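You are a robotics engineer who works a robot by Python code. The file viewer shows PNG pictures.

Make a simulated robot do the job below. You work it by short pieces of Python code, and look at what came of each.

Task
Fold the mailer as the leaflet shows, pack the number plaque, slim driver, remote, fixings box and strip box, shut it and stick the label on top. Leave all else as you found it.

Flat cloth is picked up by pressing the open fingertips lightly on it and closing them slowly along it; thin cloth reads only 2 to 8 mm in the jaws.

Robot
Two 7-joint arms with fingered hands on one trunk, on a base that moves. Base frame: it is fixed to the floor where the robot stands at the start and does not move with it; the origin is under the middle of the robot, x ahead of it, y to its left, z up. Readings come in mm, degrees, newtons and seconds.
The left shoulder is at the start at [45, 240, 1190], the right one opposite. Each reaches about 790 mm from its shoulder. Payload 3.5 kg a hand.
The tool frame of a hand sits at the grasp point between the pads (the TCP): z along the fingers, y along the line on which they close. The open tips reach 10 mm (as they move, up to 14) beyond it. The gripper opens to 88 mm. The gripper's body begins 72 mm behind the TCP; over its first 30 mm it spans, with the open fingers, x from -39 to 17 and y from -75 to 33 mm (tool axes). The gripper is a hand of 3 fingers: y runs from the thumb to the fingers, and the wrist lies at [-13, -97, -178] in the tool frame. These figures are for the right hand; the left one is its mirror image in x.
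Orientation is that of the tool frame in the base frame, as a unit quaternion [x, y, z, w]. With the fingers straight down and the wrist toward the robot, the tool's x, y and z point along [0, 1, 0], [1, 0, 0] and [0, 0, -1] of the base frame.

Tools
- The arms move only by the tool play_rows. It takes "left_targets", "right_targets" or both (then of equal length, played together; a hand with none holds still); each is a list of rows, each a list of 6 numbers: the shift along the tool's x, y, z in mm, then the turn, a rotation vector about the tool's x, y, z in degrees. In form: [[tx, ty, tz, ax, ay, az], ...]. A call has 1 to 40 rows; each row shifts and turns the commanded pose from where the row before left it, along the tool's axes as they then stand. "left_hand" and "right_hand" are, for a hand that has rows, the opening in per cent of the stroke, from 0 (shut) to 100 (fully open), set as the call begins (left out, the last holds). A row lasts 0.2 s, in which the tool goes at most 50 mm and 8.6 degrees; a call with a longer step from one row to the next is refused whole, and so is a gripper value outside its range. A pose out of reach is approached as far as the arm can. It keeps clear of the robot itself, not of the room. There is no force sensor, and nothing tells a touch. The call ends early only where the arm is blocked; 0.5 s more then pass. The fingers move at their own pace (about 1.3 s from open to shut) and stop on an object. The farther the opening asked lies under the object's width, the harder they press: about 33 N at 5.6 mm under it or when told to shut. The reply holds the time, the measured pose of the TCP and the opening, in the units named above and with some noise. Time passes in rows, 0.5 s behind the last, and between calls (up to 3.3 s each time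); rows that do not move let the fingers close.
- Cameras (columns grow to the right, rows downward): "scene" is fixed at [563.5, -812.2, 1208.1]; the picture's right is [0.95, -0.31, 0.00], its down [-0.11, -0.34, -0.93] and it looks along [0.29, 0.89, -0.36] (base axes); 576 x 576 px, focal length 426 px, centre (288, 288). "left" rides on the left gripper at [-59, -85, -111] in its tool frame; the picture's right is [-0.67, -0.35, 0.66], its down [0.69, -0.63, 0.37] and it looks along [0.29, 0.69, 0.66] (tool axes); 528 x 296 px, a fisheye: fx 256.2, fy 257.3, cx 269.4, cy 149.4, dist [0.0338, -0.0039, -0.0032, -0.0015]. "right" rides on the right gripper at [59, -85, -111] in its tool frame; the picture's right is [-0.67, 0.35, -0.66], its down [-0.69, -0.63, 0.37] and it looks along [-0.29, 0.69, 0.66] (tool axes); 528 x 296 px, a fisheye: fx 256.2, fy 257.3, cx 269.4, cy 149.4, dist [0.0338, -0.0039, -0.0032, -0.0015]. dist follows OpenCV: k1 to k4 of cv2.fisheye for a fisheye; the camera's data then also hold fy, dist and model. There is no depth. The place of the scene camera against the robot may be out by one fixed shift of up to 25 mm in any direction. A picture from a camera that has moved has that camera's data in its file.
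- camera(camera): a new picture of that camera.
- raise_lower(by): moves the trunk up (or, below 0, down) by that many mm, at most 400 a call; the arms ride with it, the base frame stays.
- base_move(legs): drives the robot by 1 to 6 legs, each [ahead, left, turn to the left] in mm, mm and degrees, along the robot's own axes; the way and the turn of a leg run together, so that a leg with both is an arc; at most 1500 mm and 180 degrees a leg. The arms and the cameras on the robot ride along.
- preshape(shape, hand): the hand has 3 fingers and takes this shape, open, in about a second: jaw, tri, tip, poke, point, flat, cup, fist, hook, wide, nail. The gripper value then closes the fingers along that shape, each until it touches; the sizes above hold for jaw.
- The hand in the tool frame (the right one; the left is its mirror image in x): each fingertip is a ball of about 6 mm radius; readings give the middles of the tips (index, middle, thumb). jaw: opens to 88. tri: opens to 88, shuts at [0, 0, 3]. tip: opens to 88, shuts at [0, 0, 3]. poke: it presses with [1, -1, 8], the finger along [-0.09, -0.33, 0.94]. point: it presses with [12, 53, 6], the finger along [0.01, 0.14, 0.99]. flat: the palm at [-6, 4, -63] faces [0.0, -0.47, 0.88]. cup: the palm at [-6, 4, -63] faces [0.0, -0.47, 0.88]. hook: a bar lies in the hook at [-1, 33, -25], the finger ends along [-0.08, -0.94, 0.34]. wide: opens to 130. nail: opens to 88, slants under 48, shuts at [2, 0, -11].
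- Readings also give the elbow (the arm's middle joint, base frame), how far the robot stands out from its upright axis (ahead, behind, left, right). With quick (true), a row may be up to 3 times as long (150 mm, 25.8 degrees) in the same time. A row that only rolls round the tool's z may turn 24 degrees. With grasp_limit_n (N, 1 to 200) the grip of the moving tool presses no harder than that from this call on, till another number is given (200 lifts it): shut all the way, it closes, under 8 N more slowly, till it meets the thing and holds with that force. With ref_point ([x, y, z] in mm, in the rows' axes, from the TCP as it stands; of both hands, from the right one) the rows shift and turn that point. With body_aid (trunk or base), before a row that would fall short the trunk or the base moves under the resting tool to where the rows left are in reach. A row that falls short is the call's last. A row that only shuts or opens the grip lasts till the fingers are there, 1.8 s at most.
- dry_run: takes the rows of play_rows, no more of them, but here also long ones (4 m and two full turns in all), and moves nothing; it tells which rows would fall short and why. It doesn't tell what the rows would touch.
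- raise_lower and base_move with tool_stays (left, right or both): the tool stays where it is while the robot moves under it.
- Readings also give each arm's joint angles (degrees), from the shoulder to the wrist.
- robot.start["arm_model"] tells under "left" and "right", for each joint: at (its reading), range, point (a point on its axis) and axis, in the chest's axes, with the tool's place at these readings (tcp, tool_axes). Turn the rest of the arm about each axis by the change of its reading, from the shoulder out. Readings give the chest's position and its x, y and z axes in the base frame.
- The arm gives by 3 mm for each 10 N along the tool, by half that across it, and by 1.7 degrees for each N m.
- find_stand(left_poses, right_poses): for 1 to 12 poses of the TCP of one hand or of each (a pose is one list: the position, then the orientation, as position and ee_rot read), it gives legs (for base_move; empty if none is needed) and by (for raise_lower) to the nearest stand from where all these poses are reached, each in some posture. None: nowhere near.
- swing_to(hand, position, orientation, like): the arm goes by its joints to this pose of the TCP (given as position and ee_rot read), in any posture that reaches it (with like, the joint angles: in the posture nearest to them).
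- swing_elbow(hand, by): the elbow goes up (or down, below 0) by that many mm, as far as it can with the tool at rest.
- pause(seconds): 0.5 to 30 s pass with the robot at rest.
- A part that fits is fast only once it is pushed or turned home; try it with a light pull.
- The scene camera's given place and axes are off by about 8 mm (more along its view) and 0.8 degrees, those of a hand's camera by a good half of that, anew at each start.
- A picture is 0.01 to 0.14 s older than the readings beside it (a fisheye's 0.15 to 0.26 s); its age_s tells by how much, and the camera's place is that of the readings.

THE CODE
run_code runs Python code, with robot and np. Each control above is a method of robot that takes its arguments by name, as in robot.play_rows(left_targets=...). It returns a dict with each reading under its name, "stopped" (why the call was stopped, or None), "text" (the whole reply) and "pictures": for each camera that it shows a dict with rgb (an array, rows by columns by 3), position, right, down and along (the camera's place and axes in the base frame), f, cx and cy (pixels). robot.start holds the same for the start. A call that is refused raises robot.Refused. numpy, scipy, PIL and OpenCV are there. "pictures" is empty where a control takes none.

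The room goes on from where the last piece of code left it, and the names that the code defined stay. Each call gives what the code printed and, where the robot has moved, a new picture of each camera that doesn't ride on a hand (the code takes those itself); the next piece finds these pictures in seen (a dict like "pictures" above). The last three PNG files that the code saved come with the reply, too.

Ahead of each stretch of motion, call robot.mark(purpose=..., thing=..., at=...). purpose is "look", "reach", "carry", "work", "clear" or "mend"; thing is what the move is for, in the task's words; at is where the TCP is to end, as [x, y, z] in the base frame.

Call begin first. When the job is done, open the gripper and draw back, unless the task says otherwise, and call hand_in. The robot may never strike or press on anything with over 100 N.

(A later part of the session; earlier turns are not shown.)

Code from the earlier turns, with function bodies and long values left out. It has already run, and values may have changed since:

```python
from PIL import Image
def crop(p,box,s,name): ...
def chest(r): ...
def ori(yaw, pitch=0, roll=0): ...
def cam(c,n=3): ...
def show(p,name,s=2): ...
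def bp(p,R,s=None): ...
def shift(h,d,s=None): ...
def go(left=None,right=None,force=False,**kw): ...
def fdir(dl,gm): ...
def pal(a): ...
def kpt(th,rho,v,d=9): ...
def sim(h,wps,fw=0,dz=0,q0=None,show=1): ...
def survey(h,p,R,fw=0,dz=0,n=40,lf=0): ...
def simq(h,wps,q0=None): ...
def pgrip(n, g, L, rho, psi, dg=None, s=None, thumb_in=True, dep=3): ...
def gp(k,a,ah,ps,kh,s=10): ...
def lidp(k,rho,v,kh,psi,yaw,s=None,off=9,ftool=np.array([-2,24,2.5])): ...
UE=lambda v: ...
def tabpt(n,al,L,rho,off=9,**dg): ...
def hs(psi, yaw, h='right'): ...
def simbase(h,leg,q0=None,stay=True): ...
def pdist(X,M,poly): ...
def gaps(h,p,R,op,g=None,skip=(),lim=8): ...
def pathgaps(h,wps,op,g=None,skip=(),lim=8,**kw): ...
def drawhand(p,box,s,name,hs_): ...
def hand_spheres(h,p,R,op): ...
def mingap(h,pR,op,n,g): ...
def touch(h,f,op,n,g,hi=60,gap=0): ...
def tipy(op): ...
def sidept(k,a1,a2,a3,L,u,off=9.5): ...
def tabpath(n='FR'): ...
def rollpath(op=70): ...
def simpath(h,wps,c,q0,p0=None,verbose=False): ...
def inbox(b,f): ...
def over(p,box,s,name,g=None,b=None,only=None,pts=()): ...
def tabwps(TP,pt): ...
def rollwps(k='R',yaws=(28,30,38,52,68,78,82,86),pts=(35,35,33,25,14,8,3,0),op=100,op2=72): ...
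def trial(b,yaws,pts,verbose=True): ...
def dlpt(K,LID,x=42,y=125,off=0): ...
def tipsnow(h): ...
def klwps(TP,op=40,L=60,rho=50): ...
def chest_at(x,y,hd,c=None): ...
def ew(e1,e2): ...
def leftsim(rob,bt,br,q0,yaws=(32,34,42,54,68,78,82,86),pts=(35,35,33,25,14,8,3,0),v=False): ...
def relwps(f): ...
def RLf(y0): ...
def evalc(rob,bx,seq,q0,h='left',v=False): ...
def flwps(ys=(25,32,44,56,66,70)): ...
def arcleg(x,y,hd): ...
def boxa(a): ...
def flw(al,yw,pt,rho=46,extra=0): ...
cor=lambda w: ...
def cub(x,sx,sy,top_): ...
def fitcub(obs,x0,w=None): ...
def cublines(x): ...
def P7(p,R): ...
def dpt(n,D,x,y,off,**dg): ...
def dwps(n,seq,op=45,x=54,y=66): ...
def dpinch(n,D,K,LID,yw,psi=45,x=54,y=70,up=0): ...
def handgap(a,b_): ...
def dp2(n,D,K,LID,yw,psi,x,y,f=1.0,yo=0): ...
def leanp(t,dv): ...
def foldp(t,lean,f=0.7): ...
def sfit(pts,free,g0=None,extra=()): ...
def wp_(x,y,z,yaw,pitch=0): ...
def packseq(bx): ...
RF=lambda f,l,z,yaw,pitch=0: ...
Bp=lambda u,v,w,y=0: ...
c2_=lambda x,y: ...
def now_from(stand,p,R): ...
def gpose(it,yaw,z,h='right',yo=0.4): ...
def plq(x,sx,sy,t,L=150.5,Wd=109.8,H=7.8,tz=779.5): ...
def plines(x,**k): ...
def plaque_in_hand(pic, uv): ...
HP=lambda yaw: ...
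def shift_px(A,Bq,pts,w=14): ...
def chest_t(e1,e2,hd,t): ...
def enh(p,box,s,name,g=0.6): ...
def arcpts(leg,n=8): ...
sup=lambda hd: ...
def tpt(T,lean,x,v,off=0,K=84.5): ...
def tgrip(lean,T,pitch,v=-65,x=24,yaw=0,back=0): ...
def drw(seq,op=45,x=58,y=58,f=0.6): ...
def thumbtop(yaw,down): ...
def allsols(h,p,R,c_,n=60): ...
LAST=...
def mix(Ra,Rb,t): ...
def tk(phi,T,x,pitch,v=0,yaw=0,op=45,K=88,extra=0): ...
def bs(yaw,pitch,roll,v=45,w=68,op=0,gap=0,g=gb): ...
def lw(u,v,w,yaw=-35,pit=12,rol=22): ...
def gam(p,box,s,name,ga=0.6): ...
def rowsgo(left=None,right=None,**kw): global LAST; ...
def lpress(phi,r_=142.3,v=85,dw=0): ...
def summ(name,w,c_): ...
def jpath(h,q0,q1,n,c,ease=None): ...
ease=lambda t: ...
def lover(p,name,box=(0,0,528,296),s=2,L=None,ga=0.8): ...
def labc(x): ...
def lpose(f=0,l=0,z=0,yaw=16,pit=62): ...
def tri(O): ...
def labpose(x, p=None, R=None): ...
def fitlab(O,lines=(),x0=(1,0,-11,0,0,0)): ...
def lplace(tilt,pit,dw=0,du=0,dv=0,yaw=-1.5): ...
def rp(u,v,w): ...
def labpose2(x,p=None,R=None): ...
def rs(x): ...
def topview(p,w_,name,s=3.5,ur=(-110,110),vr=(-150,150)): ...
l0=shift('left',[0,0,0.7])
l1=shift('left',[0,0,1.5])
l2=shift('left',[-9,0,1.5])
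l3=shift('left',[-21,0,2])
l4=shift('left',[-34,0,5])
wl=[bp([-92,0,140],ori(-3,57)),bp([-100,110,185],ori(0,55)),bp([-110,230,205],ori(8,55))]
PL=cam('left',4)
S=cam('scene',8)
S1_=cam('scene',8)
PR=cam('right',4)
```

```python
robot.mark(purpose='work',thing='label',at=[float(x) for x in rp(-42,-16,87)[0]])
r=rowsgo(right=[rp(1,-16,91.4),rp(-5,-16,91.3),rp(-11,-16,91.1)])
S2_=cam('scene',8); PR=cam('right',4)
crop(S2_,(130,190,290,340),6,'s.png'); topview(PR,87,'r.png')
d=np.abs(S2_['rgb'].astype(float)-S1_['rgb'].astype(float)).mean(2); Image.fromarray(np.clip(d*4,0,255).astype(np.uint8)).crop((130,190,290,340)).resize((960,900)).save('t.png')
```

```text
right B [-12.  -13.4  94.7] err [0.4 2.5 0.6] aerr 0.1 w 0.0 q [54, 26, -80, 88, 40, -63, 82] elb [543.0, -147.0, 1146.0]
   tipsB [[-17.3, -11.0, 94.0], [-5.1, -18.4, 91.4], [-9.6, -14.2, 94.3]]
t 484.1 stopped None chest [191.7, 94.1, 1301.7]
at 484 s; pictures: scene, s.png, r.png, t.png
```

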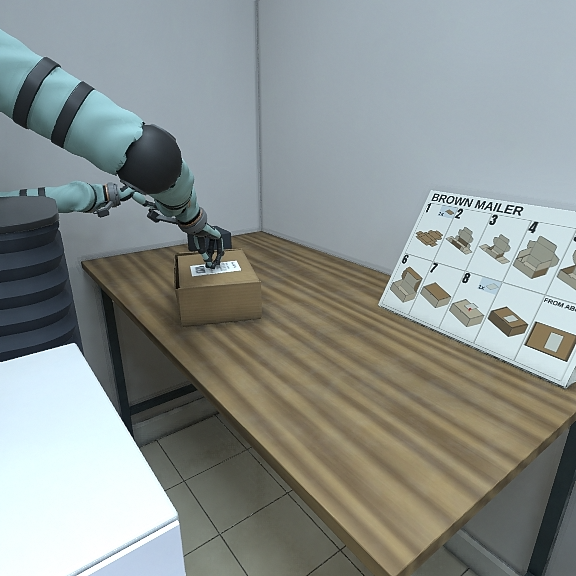

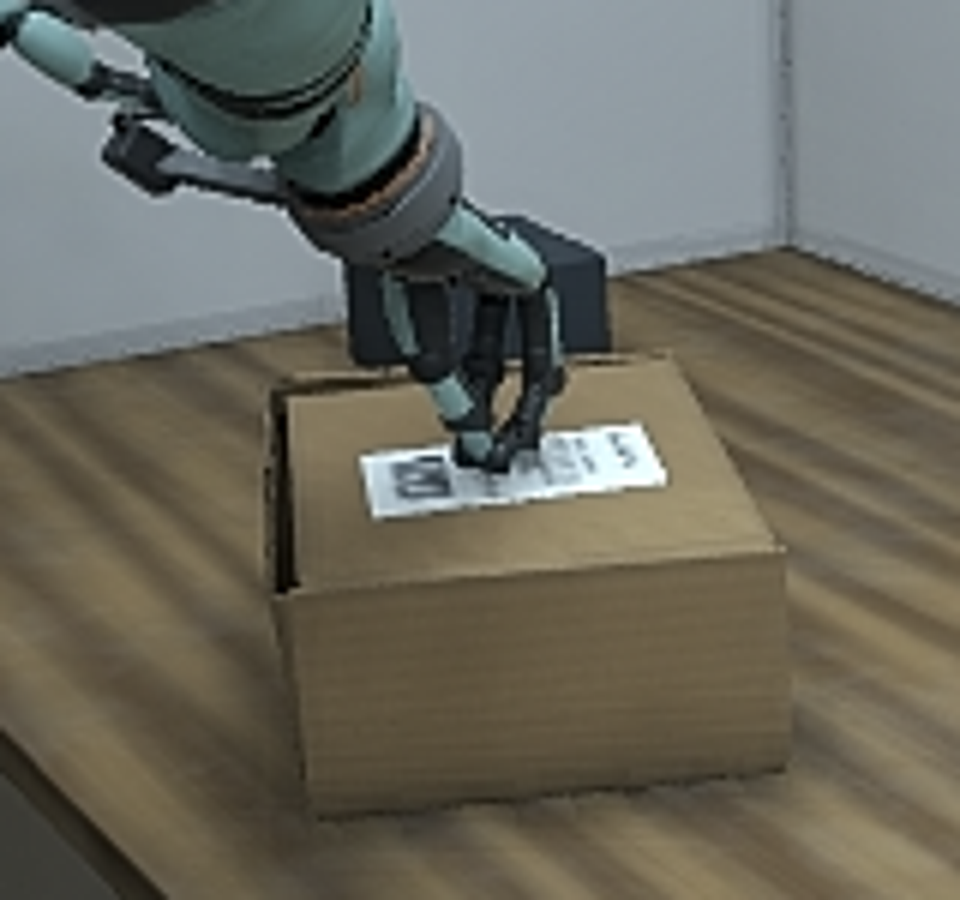

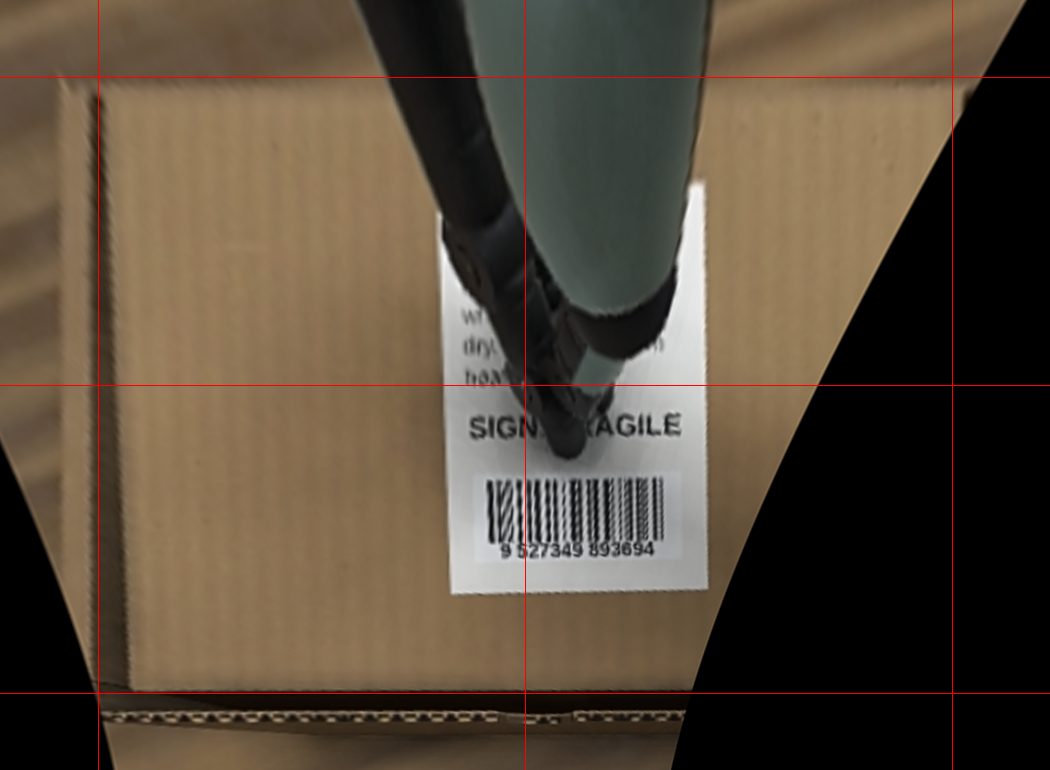

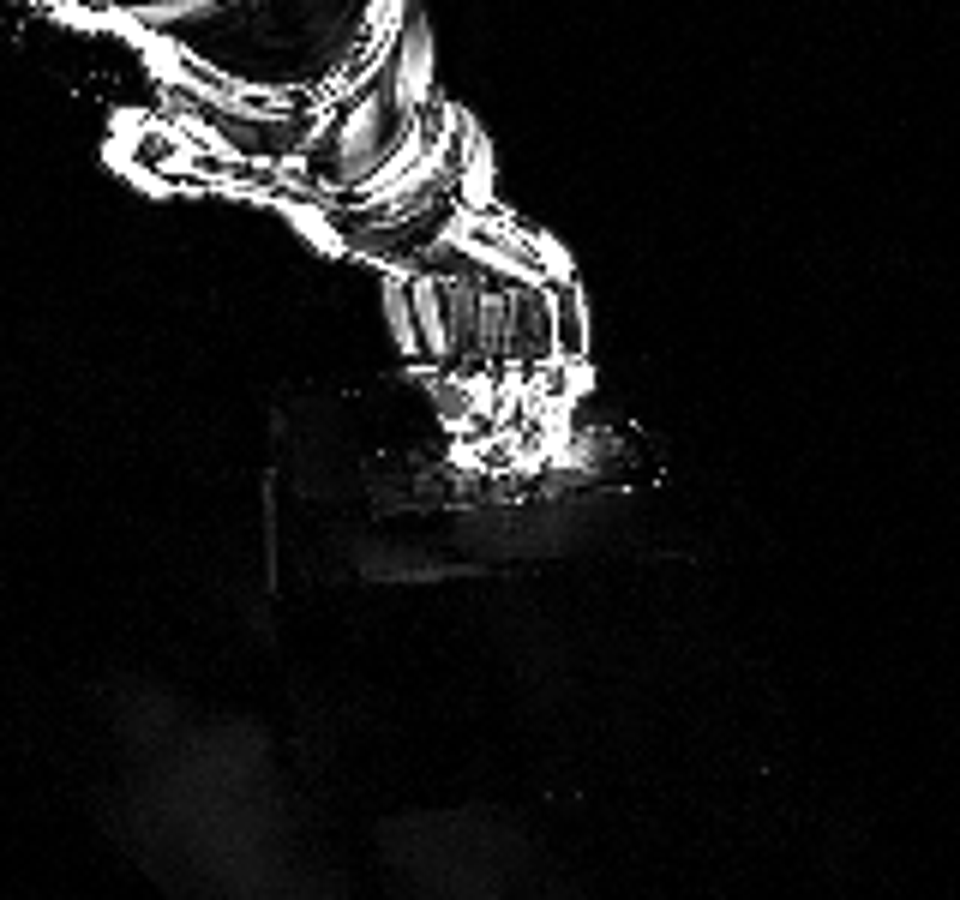

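```python
r=rowsgo(right=[rp(-20,-16,91),rp(-30,-16,90.8),rp(-39,-16,90.6),rp(-41,-16,88.5),rp(-41,-16,86.6),rp(-41,-16,86.6)])
S3_=cam('scene',8); PR=cam('right',4)
crop(S3_,(130,190,290,340),6,'s.png'); topview(PR,86.5,'r.png')
```

```text
right B [-43.4 -12.6  92.6] err [-1.   3.3  3. ] aerr 0.3 w 0.0 q [51, 26, -80, 93, 38, -68, 86] elb [536.0, -151.0, 1137.0]
   tipsB [[-48.7, -10.3, 91.9], [-35.6, -18.3, 92.0], [-41.0, -13.4, 92.2]]
t 485.4 stopped None chest [191.5, 94.1, 1301.8]
at 485 s; pictures: scene, s.png, r.png
```

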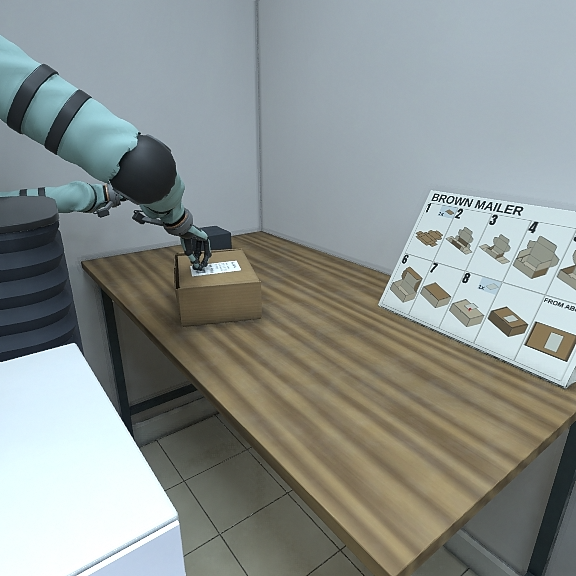

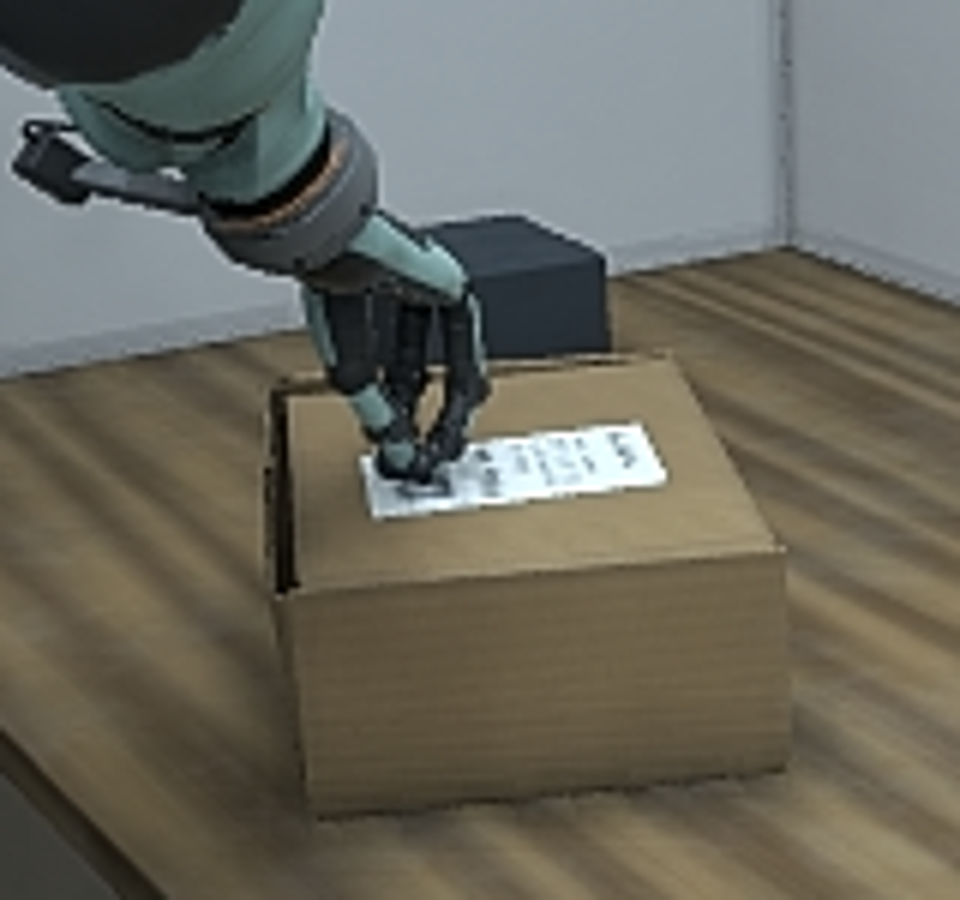

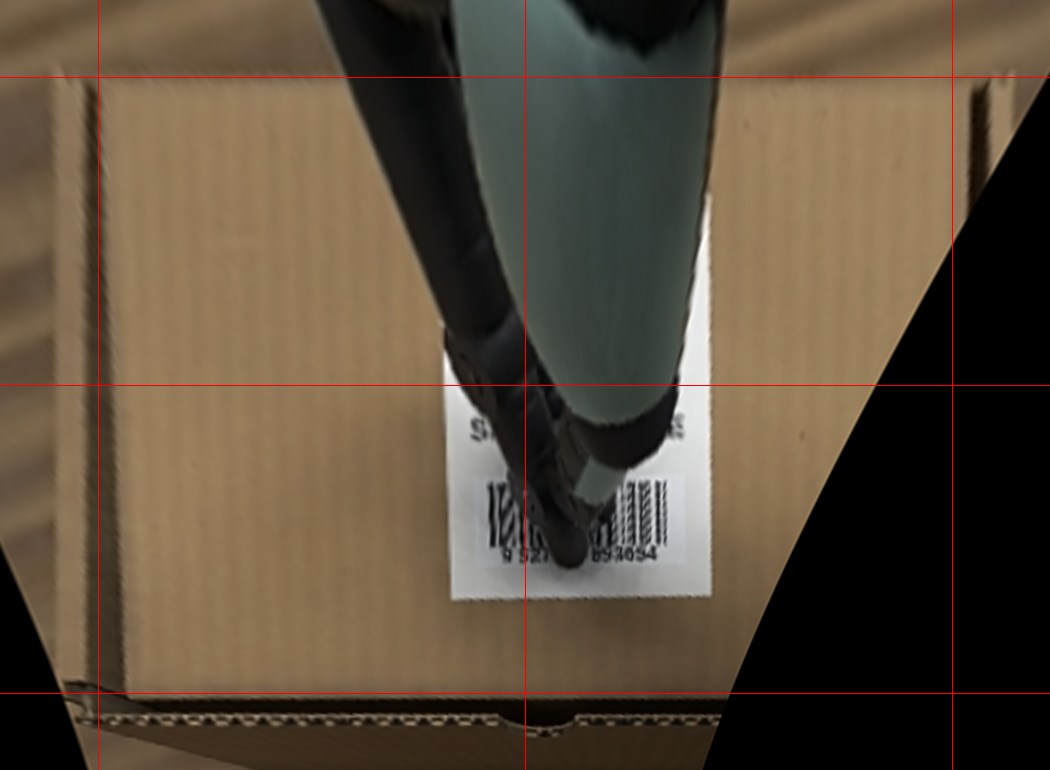

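```python
e1_=rp(-43,-20,122); e2_=bp([-65,-110,200],ori(32,8)); e3_=bp([-70,-200,240],ori(25,14))
res=simpath('right',[e1_,e2_,e3_],chest(LAST),LAST['right_joint angles'],verbose=True)
robot.mark(purpose='clear',thing='mailer',at=[float(x) for x in e3_[0]])
r=go(right=[e1_],n=2,quiet=True)
r=go(right=[e2_,e3_],left=[shift('left',[0,10,30])],lh=75,rh=75,step=34)
S=cam('scene',8); PR=cam('right',4); PL=cam('left',4)
crop(S,(130,190,290,340),6,'s.png'); show(PR,'r.png'); show(PL,'l.png')
```

```text
[ 53.  29. -78.  98.  43. -73.  87.] [ 543. -163. 1147.] [241. 428. 573.] 0.0
   [ 47.  46. -73. 128.  39. -90. 103.] [ 522. -259. 1165.] [232. 369. 576.] 0.0
   [ 39.  64. -69. 143.  32. -91. 110.] [ 477. -341. 1203.] [232. 315. 643.] 4.7
left B [-111.5  239.2  235.2] err [-1.5 -0.8  0.2] aerr 0.2 w 97.3 q [-18, 16, -2, 119, 38, -9, -17] elb [93.0, 402.0, 1021.0]
   tipsB [[-79.5, 238.7, 279.6], [-81.0, 252.1, 279.6], [-143.8, 235.1, 190.6]]
right B [ -70.6 -196.7  241. ] err [-0.6  3.3  1. ] aerr 0.3 w 96.6 q [35, 63, -65, 144, 32, -92, 107] elb [472.0, -340.0, 1190.0]
   tipsB [[-25.4, -170.4, 253.6], [-18.3, -181.2, 253.6], [-120.0, -219.6, 228.6]]
t 488.5 stopped None chest [190.9, 94.5, 1303.7]
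at 489 s; pictures: scene, s.png, r.png, l.png
```

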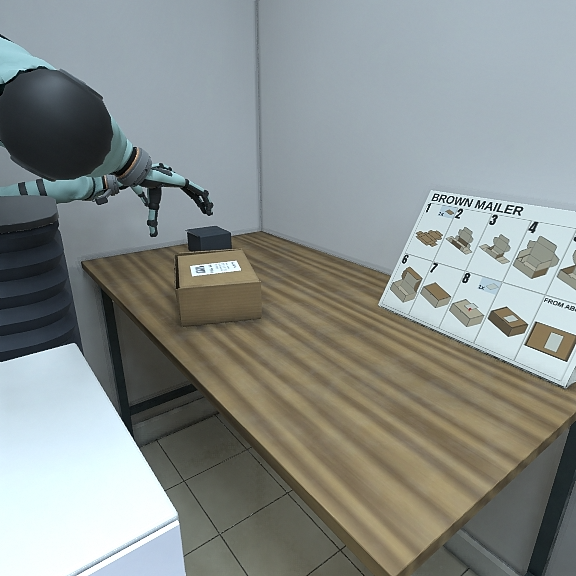

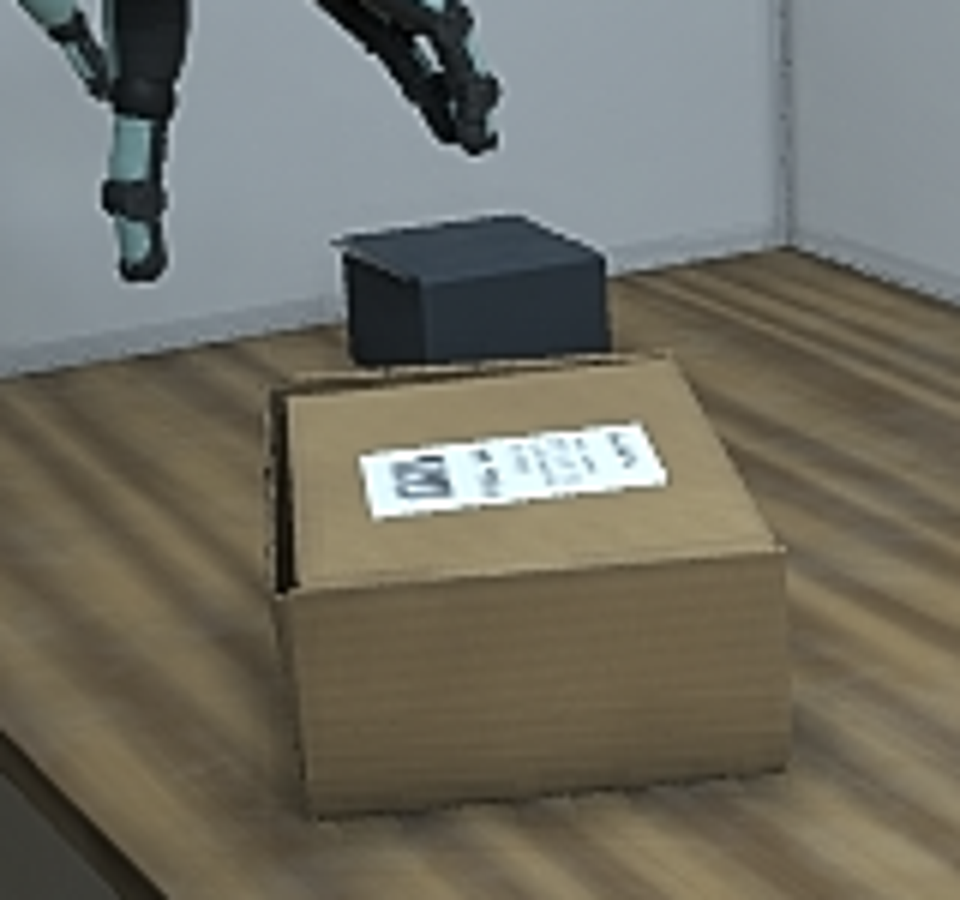

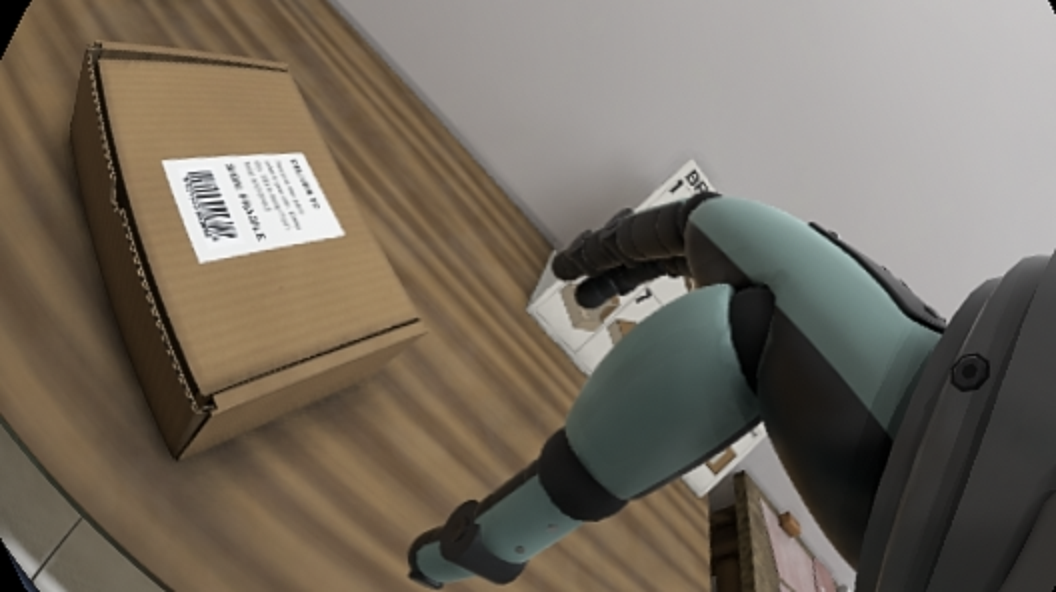

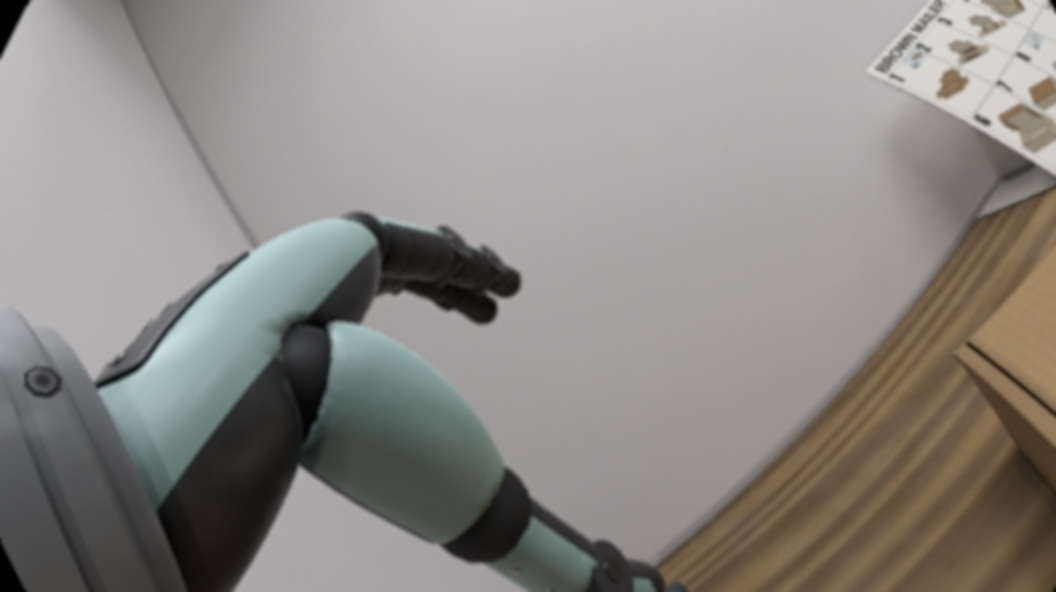

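```python
Sa=S
r=robot.pause(seconds=3)
Sb=cam('scene',8)
d=np.abs(Sb['rgb'].astype(float)-Sa['rgb'].astype(float)).mean(2); print('box area change',d[245:330,170:268].mean().round(2),d[245:330,170:268].max().round(1))
A0=robot.start['pictures']['scene']['rgb']
Image.fromarray(np.hstack([A0,Sb['rgb']])).resize((1728,864),Image.BICUBIC).save('t.png')
PR=cam('right',4); topview(PR,87,'r.png')
```

```text
box area change 0.33 2.7
at 492 s; pictures: scene, t.png, r.png
```

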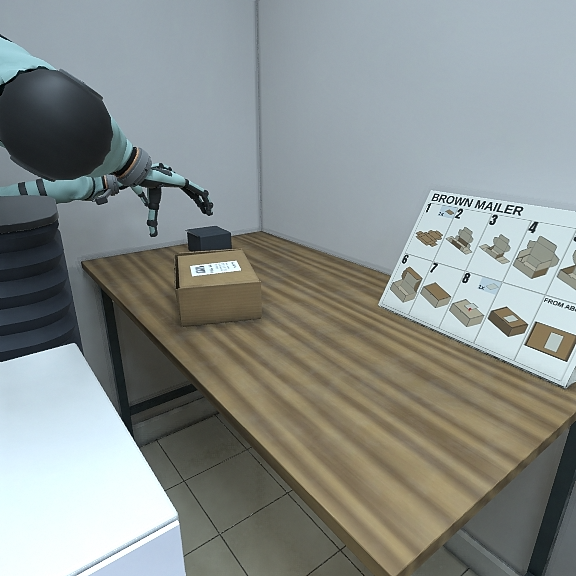

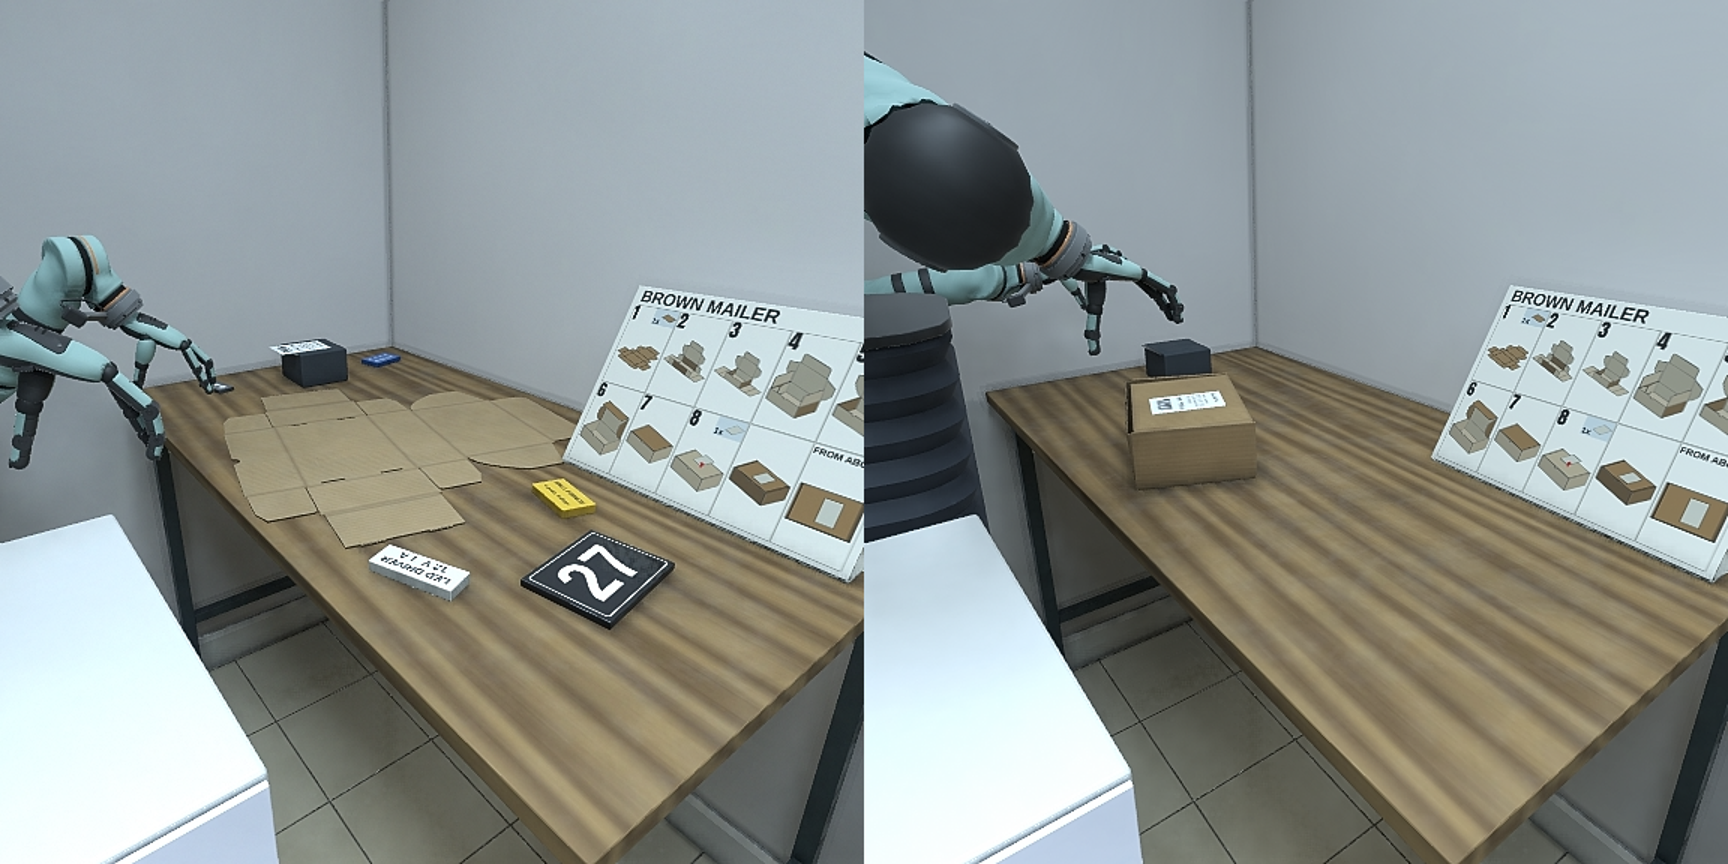

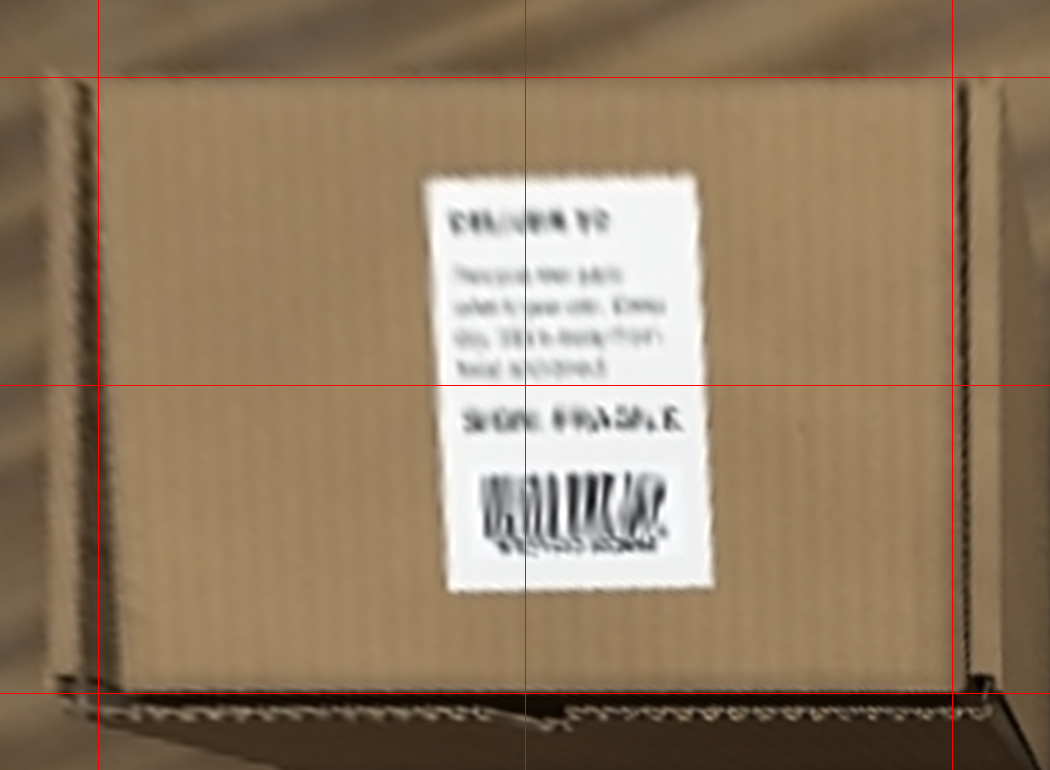

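Request:
hand_in()

```text
Handed in.
```

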